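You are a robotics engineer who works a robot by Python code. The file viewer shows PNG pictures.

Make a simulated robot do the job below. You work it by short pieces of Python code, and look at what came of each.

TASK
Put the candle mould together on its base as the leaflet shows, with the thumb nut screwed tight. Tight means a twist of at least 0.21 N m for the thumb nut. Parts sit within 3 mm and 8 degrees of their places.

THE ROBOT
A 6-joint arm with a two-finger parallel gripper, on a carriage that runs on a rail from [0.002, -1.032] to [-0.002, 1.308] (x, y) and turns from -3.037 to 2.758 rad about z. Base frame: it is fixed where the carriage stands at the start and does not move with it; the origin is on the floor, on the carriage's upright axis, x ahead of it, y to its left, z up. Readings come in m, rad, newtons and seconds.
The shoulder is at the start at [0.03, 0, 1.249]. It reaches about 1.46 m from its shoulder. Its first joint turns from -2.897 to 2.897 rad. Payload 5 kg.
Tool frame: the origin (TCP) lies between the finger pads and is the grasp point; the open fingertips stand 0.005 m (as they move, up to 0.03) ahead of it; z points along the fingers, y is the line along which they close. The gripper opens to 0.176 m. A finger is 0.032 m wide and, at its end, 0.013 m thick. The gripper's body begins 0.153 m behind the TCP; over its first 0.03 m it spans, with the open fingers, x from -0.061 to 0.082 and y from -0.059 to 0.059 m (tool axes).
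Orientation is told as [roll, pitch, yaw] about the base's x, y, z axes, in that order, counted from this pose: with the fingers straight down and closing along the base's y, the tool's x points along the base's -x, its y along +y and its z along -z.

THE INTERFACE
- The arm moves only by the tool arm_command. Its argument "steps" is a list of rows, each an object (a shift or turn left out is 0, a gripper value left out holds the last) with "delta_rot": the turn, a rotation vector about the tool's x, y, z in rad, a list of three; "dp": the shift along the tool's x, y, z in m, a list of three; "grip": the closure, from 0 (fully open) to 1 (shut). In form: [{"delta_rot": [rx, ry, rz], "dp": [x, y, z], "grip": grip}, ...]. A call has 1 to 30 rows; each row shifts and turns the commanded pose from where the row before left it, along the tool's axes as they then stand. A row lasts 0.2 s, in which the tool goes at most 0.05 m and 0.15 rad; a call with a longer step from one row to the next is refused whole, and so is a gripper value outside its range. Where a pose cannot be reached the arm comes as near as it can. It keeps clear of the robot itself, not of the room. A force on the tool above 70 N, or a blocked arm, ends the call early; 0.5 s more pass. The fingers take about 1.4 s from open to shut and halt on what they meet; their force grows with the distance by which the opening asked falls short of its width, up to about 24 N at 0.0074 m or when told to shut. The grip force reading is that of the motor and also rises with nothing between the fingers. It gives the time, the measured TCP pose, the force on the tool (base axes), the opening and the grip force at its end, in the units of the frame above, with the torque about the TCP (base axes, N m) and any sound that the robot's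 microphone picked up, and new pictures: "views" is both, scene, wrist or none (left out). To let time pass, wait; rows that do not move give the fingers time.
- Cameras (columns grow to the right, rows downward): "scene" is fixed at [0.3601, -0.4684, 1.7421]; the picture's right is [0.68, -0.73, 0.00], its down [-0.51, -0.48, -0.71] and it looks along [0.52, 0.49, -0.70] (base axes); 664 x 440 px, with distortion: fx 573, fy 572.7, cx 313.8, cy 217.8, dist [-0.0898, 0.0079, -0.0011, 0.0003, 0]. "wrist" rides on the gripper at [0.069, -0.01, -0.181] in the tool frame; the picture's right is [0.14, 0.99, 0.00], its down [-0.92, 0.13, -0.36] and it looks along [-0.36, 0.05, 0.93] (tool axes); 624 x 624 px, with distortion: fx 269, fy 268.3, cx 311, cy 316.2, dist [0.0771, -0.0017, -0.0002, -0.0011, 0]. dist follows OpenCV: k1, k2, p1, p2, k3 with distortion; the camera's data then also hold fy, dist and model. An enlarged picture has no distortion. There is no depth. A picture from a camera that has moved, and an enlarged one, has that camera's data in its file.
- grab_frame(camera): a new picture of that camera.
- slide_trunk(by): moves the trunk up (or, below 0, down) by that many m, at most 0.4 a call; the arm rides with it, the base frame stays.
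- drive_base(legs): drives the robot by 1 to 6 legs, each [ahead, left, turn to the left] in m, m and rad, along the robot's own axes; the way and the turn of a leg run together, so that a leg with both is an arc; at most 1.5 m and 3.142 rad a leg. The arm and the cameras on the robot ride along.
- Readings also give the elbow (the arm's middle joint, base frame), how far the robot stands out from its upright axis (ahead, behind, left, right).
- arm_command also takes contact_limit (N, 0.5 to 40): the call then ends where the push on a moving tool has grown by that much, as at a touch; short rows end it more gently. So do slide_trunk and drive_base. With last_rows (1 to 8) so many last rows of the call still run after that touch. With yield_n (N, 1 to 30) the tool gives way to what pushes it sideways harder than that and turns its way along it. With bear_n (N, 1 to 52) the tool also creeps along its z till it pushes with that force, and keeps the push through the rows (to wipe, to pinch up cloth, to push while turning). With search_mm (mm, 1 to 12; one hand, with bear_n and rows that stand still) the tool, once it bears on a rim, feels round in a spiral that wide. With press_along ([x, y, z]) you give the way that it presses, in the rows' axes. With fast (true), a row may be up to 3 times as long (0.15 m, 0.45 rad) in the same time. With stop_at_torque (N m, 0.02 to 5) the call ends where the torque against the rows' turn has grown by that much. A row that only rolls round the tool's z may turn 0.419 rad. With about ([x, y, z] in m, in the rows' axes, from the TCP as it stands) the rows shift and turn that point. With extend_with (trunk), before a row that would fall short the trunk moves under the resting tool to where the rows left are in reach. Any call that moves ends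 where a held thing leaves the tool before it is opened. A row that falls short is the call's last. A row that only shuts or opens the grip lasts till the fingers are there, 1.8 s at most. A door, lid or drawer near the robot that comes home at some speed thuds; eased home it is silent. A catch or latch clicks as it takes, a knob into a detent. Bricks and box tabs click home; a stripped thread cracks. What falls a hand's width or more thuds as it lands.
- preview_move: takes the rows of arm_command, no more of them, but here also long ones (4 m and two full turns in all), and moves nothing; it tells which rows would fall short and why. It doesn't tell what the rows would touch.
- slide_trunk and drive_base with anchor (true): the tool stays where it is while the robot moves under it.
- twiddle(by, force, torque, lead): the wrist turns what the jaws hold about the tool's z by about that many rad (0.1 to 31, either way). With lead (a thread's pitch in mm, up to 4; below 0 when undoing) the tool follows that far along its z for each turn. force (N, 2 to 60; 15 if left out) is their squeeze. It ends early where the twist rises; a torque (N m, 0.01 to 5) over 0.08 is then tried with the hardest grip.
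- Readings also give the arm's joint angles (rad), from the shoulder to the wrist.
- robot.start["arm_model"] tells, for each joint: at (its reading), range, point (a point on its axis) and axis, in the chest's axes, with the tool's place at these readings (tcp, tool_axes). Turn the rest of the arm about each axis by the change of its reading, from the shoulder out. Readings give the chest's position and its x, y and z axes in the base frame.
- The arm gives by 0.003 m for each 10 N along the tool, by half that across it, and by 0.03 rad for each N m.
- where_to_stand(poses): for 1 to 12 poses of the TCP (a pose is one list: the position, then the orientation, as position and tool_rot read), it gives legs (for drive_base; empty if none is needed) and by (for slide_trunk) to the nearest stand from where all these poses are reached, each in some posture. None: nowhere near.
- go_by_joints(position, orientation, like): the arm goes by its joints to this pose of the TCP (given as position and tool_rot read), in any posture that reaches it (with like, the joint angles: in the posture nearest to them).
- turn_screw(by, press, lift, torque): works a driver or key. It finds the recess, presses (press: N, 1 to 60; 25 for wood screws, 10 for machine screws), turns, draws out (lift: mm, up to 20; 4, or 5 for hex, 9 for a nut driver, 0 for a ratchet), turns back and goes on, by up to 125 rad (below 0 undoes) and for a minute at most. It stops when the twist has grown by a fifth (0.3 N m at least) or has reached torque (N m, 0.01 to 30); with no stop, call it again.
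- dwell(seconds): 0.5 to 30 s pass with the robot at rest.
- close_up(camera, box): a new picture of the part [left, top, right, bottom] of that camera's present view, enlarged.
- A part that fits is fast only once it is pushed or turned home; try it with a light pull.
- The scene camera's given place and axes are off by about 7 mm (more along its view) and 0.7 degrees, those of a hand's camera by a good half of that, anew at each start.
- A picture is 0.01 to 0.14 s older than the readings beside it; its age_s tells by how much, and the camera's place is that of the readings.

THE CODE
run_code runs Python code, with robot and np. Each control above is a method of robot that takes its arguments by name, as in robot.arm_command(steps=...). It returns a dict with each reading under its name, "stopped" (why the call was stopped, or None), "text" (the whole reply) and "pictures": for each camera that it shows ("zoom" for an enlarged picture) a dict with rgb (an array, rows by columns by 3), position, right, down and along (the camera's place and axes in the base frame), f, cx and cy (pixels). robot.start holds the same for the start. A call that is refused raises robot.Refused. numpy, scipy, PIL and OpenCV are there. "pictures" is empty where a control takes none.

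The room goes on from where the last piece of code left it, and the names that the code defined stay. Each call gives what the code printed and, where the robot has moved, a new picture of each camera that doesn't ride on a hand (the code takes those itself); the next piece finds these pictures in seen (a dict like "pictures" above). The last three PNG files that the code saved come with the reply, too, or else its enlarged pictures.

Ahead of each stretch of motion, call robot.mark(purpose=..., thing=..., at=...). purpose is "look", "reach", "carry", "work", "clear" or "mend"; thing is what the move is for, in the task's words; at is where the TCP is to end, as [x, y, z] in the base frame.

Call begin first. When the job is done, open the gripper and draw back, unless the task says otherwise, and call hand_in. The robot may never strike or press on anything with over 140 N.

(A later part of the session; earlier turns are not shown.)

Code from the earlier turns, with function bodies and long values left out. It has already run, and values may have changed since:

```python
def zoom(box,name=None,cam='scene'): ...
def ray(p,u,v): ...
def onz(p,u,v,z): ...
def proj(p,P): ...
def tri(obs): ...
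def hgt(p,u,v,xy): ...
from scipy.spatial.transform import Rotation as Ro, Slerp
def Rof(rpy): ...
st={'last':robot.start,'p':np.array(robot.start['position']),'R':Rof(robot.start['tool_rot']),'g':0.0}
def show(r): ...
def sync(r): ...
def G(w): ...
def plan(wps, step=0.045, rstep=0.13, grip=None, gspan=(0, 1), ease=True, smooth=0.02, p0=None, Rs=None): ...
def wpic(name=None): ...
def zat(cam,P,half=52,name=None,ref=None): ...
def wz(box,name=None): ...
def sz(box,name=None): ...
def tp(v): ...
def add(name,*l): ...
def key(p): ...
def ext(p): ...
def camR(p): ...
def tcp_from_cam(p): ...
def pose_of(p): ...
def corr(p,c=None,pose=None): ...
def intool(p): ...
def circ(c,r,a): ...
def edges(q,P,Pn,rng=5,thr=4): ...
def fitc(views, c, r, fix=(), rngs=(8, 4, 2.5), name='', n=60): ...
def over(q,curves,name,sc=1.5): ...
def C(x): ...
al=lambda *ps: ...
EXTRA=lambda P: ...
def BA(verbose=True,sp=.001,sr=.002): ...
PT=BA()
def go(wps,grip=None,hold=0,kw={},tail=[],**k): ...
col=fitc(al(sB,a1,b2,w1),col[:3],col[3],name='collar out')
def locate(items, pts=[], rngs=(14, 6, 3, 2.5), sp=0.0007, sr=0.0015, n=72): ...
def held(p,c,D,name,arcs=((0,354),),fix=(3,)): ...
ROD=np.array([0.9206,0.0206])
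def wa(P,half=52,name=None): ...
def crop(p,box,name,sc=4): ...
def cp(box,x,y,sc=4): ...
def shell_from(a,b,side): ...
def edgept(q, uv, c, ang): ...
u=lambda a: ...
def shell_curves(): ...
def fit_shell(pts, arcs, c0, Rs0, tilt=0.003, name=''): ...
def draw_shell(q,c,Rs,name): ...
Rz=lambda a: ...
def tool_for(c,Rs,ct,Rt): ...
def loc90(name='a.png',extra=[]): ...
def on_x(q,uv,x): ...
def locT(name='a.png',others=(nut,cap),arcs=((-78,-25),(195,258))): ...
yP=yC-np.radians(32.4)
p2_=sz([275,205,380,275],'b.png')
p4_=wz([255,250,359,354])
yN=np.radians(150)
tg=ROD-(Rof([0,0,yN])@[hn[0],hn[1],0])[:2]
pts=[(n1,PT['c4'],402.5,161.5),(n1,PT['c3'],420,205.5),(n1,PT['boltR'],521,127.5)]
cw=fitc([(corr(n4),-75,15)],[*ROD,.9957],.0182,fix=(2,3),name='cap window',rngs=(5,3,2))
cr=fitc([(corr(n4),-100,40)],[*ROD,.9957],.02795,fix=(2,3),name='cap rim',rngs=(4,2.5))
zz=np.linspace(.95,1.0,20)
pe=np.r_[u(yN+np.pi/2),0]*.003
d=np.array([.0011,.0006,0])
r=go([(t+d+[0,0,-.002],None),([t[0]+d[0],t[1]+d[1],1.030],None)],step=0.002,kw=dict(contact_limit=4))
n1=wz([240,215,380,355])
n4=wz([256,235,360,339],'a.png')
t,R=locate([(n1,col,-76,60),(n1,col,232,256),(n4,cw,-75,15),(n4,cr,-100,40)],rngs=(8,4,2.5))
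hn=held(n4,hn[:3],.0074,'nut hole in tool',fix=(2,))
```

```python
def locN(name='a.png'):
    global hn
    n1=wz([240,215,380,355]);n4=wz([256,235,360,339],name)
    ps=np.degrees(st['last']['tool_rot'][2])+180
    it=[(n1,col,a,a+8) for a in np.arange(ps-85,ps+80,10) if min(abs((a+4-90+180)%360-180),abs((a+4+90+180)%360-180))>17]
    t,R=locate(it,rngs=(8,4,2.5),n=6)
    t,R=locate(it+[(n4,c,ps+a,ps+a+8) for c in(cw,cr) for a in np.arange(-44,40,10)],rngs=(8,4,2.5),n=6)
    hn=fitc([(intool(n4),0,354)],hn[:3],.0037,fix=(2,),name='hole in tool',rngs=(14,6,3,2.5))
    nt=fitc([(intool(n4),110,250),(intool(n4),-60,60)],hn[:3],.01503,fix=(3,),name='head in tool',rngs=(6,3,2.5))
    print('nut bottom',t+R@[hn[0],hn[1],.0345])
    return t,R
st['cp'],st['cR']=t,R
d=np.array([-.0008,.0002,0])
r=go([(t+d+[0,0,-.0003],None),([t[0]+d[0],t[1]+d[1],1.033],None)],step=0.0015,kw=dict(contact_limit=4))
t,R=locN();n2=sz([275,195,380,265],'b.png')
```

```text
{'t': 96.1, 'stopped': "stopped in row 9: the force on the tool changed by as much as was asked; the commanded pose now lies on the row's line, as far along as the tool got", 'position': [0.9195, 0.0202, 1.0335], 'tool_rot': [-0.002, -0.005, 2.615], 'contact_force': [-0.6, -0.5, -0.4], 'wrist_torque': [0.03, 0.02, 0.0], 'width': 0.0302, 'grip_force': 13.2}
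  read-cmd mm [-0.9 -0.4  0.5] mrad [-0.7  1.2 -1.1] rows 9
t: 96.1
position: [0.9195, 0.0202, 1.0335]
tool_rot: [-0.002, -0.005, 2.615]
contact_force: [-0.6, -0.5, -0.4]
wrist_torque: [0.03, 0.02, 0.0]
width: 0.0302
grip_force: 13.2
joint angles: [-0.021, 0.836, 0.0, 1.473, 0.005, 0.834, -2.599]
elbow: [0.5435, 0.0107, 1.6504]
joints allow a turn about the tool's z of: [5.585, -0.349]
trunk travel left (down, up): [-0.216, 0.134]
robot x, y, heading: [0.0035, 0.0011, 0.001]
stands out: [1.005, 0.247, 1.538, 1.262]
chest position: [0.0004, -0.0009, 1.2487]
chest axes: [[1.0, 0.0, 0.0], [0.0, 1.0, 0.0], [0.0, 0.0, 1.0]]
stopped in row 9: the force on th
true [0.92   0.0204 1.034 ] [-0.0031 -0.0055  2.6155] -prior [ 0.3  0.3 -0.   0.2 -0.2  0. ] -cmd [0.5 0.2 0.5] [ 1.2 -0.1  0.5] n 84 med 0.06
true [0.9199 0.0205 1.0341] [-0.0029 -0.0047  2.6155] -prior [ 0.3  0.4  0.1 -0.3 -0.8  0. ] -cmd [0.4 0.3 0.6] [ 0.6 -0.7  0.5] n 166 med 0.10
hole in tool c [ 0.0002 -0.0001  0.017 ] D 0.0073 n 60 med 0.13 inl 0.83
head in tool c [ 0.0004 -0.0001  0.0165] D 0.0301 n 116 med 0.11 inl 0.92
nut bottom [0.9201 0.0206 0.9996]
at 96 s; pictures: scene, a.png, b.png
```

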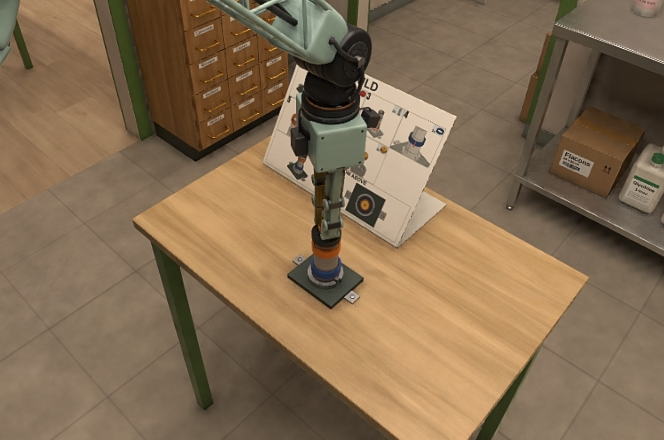

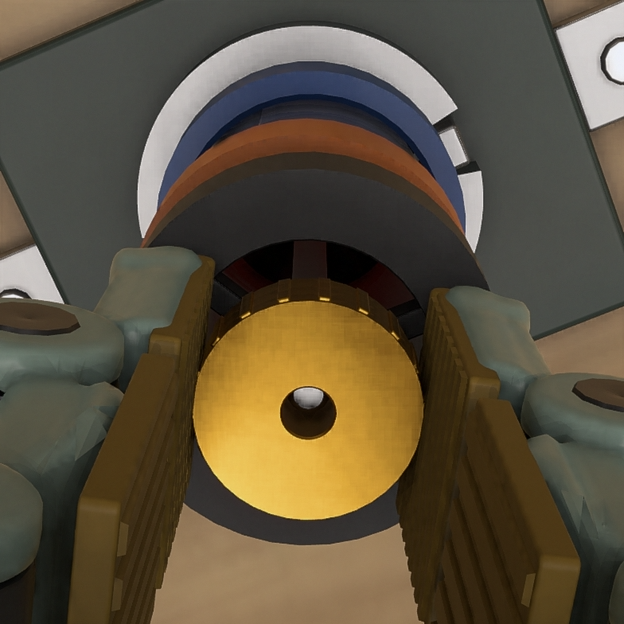

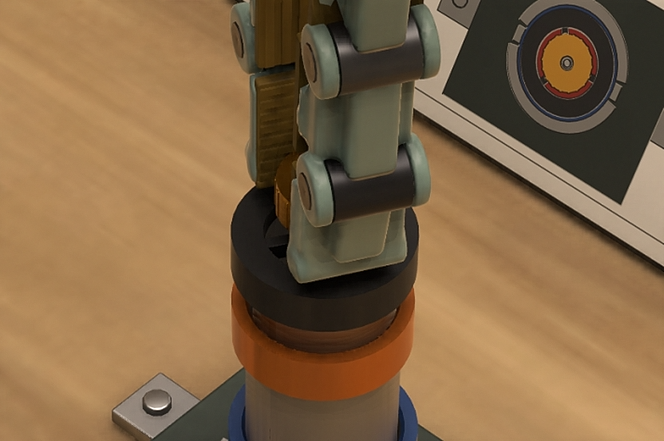

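```python
robot.mark(purpose='work',thing='thumb nut',at=[0.9205,0.0206,1.030])
r=robot.twiddle(by=31,force=15,torque=0.28,lead=1.0)
print(r['text']);sync(r)
n4=wz([256,235,360,339],'a.png');n2=sz([275,195,380,265],'b.png')
```

```text
t: 156.5
position: [0.9201, 0.0186, 1.0305]
tool_rot: [-0.002, -0.011, -2.624]
contact_force: [0.0, 0.2, -0.7]
mean force: [-0.16, -0.06, 0.11]
wrist_torque: [-0.03, 0.03, -0.01]
width: 0.0447
grip_force: 0.0
joint angles: [-0.023, 0.843, 0.0, 1.466, -0.005, 0.841, 2.653]
elbow: [0.5457, 0.0105, 1.6479]
trunk travel left (down, up): [-0.216, 0.134]
robot x, y, heading: [0.0035, 0.0011, 0.001]
stands out: [0.999, 0.247, 1.538, 1.262]
chest position: [0.0004, -0.0009, 1.2487]
chest axes: [[1.0, 0.0, 0.0], [0.0, 1.0, 0.0], [0.0, 0.0, 1.0]]
fingers rolled: 20.944
strokes: 7
at 157 s; pictures: scene, a.png, b.png
```

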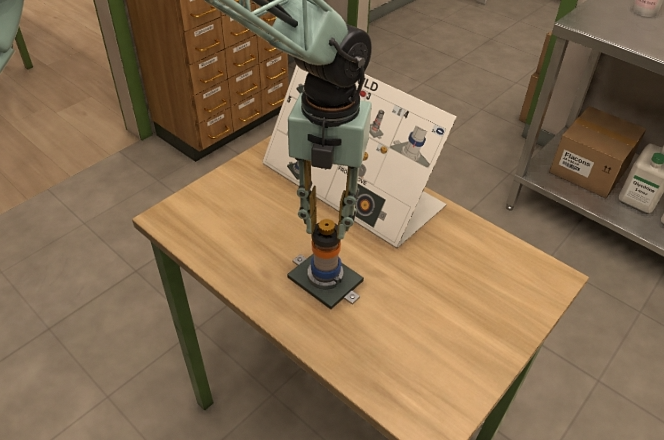

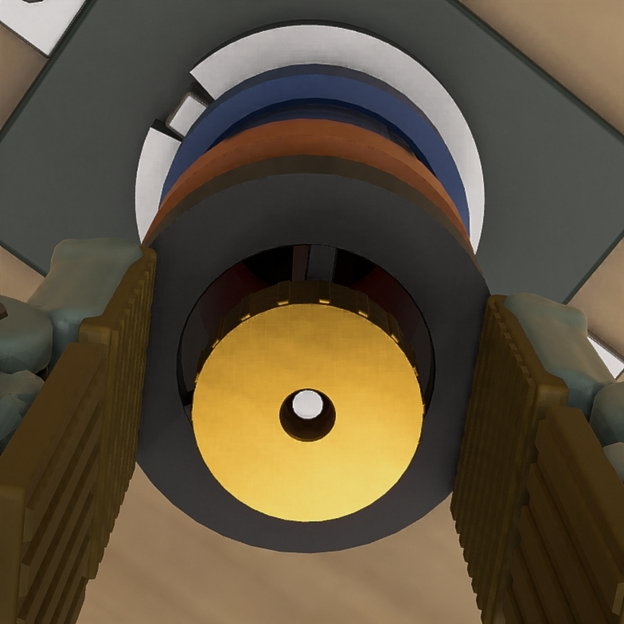

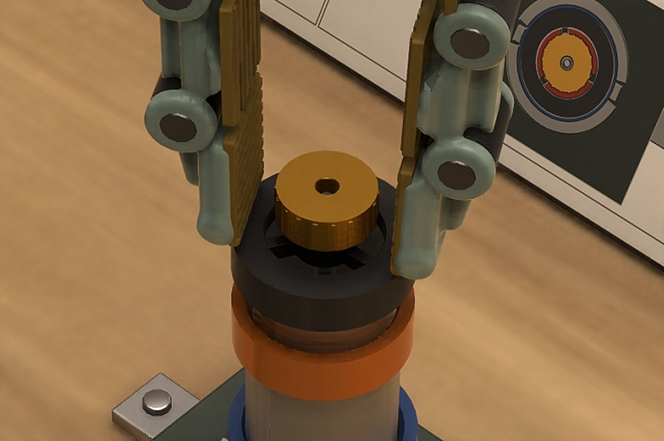

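```python
print(fitc(al(n4,n2),[*ROD,1.0135],.0037,name='nut hole stereo'))
print(fitc([(corr(n2),-60,130)],[*ROD,1.0135],.01503,fix=(0,1,3),name='nut top (scene)',rngs=(6,3,2)))
r=robot.twiddle(by=12,force=15,torque=0.28,lead=1.0)
print(r['text']);sync(r)
n4=wz([256,235,360,339],'a.png');n2=sz([275,195,380,265],'b.png')
```

```text
nut hole stereo c [0.9211 0.0212 1.014 ] D 0.0071 n 78 med 0.17 inl 0.81
[0.9211 0.0212 1.014  0.0036]
nut top (scene) c [0.9206 0.0206 1.0148] D 0.0301 n 59 med 0.30 inl 0.97
[0.9206 0.0206 1.0148 0.015 ]
t: 187.8
position: [0.9204, 0.02, 1.0285]
tool_rot: [-0.005, 0.004, -0.254]
contact_force: [-0.1, 0.2, -0.5]
mean force: [0.04, 0.04, 0.0]
wrist_torque: [0.02, -0.02, 0.0]
width: 0.0452
grip_force: 0.0
joint angles: [-0.024, 0.843, 0.0, 1.47, -0.005, 0.833, 0.281]
elbow: [0.5457, 0.0105, 1.6479]
trunk travel left (down, up): [-0.216, 0.134]
robot x, y, heading: [0.0035, 0.0011, 0.001]
stands out: [0.984, 0.247, 1.538, 1.262]
chest position: [0.0004, -0.0009, 1.2487]
chest axes: [[1.0, 0.0, 0.0], [0.0, 1.0, 0.0], [0.0, 0.0, 1.0]]
fingers rolled: 4.555
strokes: 4
stopped: the twist at the wrist rose to the torque asked for
at 188 s; pictures: scene, a.png, b.png
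```

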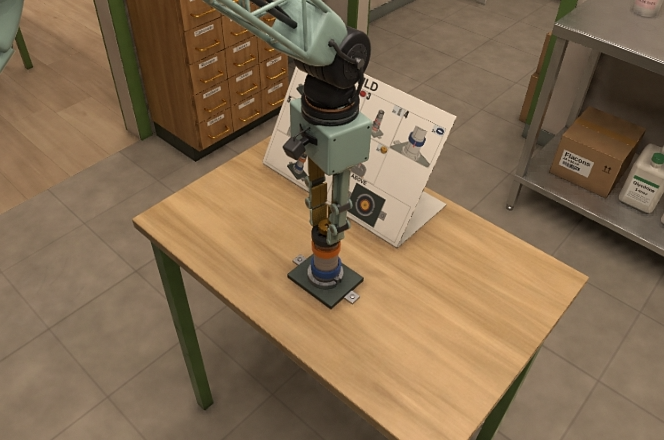

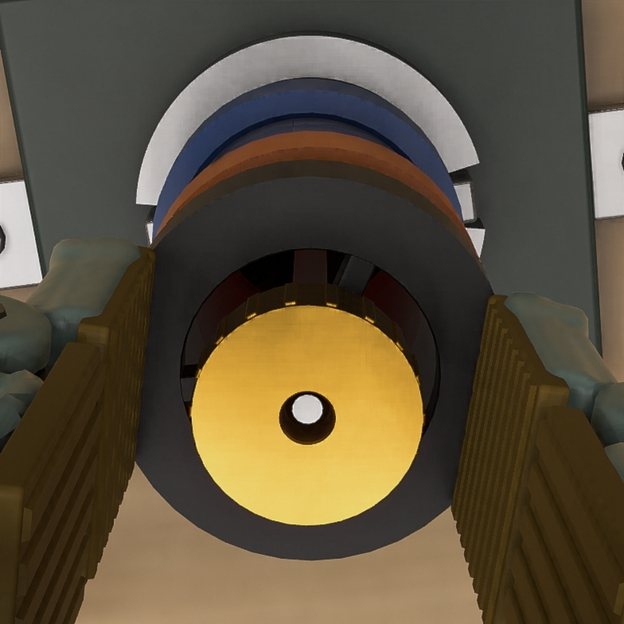

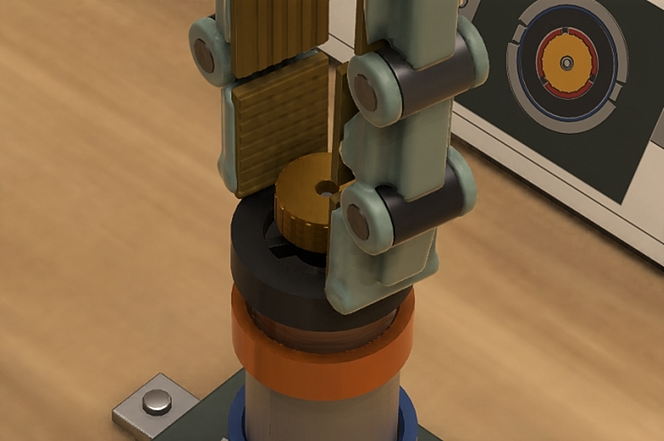

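```python
st['cp'],st['cR']=st['p'].copy(),st['R'].copy();st['g']=G(0.045)
yw=r['tool_rot'][2]
robot.mark(purpose='clear',thing='thumb nut',at=[0.82,0.04,1.17])
r=go([([0.9204,0.0203,1.075],yw),([0.82,0.04,1.17],yw)],step=0.035,grip=0.0,gspan=(.15,1))
print(r['text'][-150:])
F1=sz([270,205,390,305],'a.png');F2=wa([*ROD,.93],half=52,name='b.png');F3=sz([265,135,370,205],'c.png')
```

```text
{'t': 189.7, 'stopped': None, 'position': [0.8205, 0.0377, 1.1729], 'tool_rot': [-0.001, -0.011, -0.247], 'contact_force': [-0.1, -0.8, -0.6], 'wrist_torque': [0.02, 0.0, -0.02], 'width': 0.176, 'grip_force': 0.0}
  read-cmd mm [ 0.5 -2.3  2.9] mrad [ -3.7 -10.4   7. ] rows 7
nds out: [0.883, 0.247, 1.538, 1.262]
chest position: [0.0005, -0.0009, 1.2487]
chest axes: [[1.0, 0.0, -0.0001], [0.0, 1.0, 0.0], [0.0001, 0.0, 1.0]]
at 190 s; pictures: scene, a.png, b.png, c.png
```

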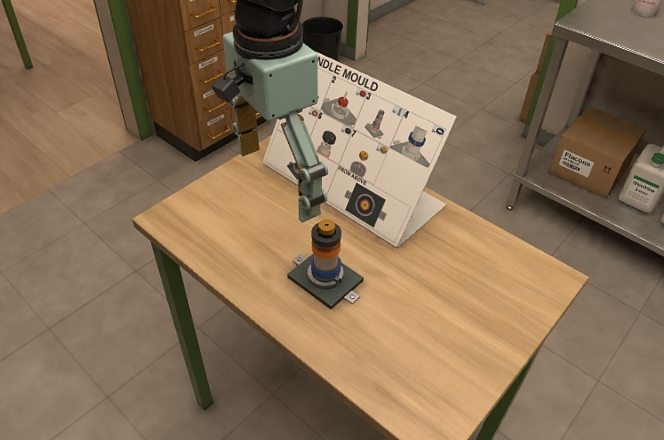

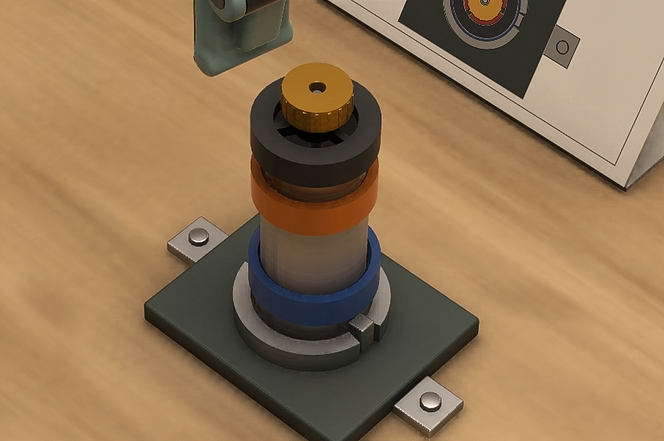

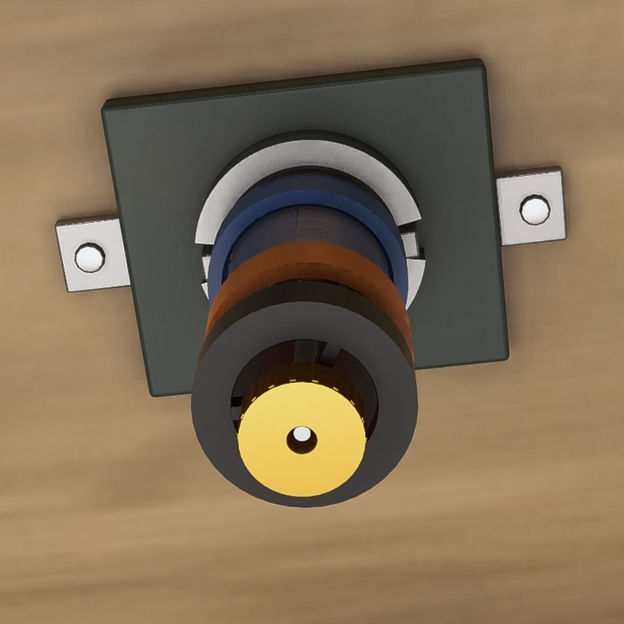

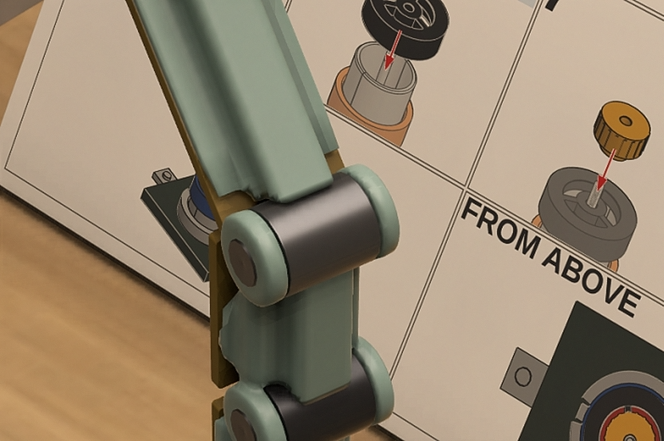

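```python
t,R=locate([(F2,col,105,255)],pts=[(F2,PT['boltR'],90,258.5),(F2,PT['boltL'],535.5,210.5),(F2,PT['tip'],302,433.5)],rngs=(8,4,2.5))
q,qs=corr(F2),corr(F1)
res={}
for nm,z,rad,aw,as_ in[('blue',.9088,.0298,(110,240),(130,310)),('orange',.9665,.0278,(125,215),(135,305)),('cap',.9957,.02795,(0,354),(-50,310)),('nut',1.0135,.01503,(0,354),(0,354))]:
    x=fitc([(q,*aw),(qs,*as_)],[*ROD,z],rad,fix=(3,),name=nm,rngs=(4,2.5));res[nm]=x;print('   off axis mm',np.round((x[:2]-ROD)*1e3,1),'top over plate',round(x[2]-.8693,4))
over(qs,[C(x) for x in res.values()]+[C([*ROD,.8922,.0298]),C([*ROD,.9500,.0278])],'a.png')
print('spokes',[round(float(np.degrees(np.arctan2(*(onz(q,*uv,.9957)-np.r_[ROD,0])[1::-1]))),1) for uv in[(333,352),(237,412)]])
```

```text
true [0.8218 0.0392 1.1726] [-0.0004 -0.012  -0.2465] -prior [ 0.4  0.5 -0.   0.3 -0.8  0.1] -cmd [ 1.8 -0.8  2.6] [ -3.4 -11.6   7.5] n 78 med 0.09
blue c [0.9211 0.02   0.9102] D 0.0596 n 114 med 0.12 inl 0.95
   off axis mm [ 0.5 -0.6] top over plate 0.0409
orange c [0.9206 0.0214 0.9678] D 0.0556 n 110 med 0.18 inl 0.95
   off axis mm [-0.   0.8] top over plate 0.0985
cap c [0.9201 0.0208 0.9965] D 0.0559 n 109 med 0.23 inl 0.96
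   off axis mm [-0.5  0.2] top over plate 0.1272
nut c [0.9202 0.0205 1.0146] D 0.0301 n 120 med 0.18 inl 0.96
   off axis mm [-0.4 -0.1] top over plate 0.1453
spokes [147.5, -92.0]
at 190 s; pictures: a.png
```

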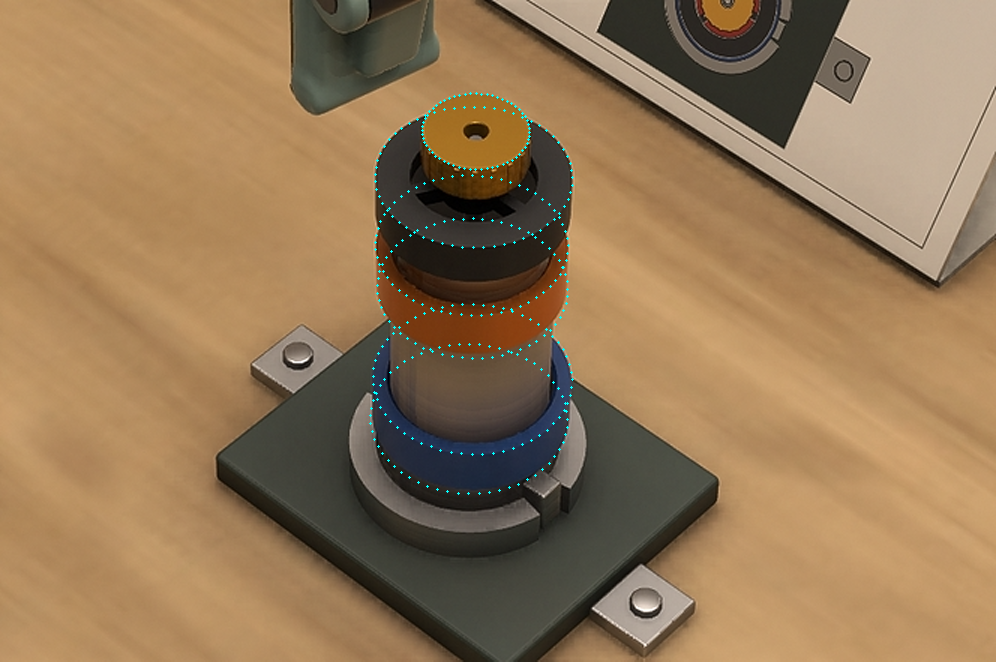

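Request:
hand_in()

```text
Handed in.
```

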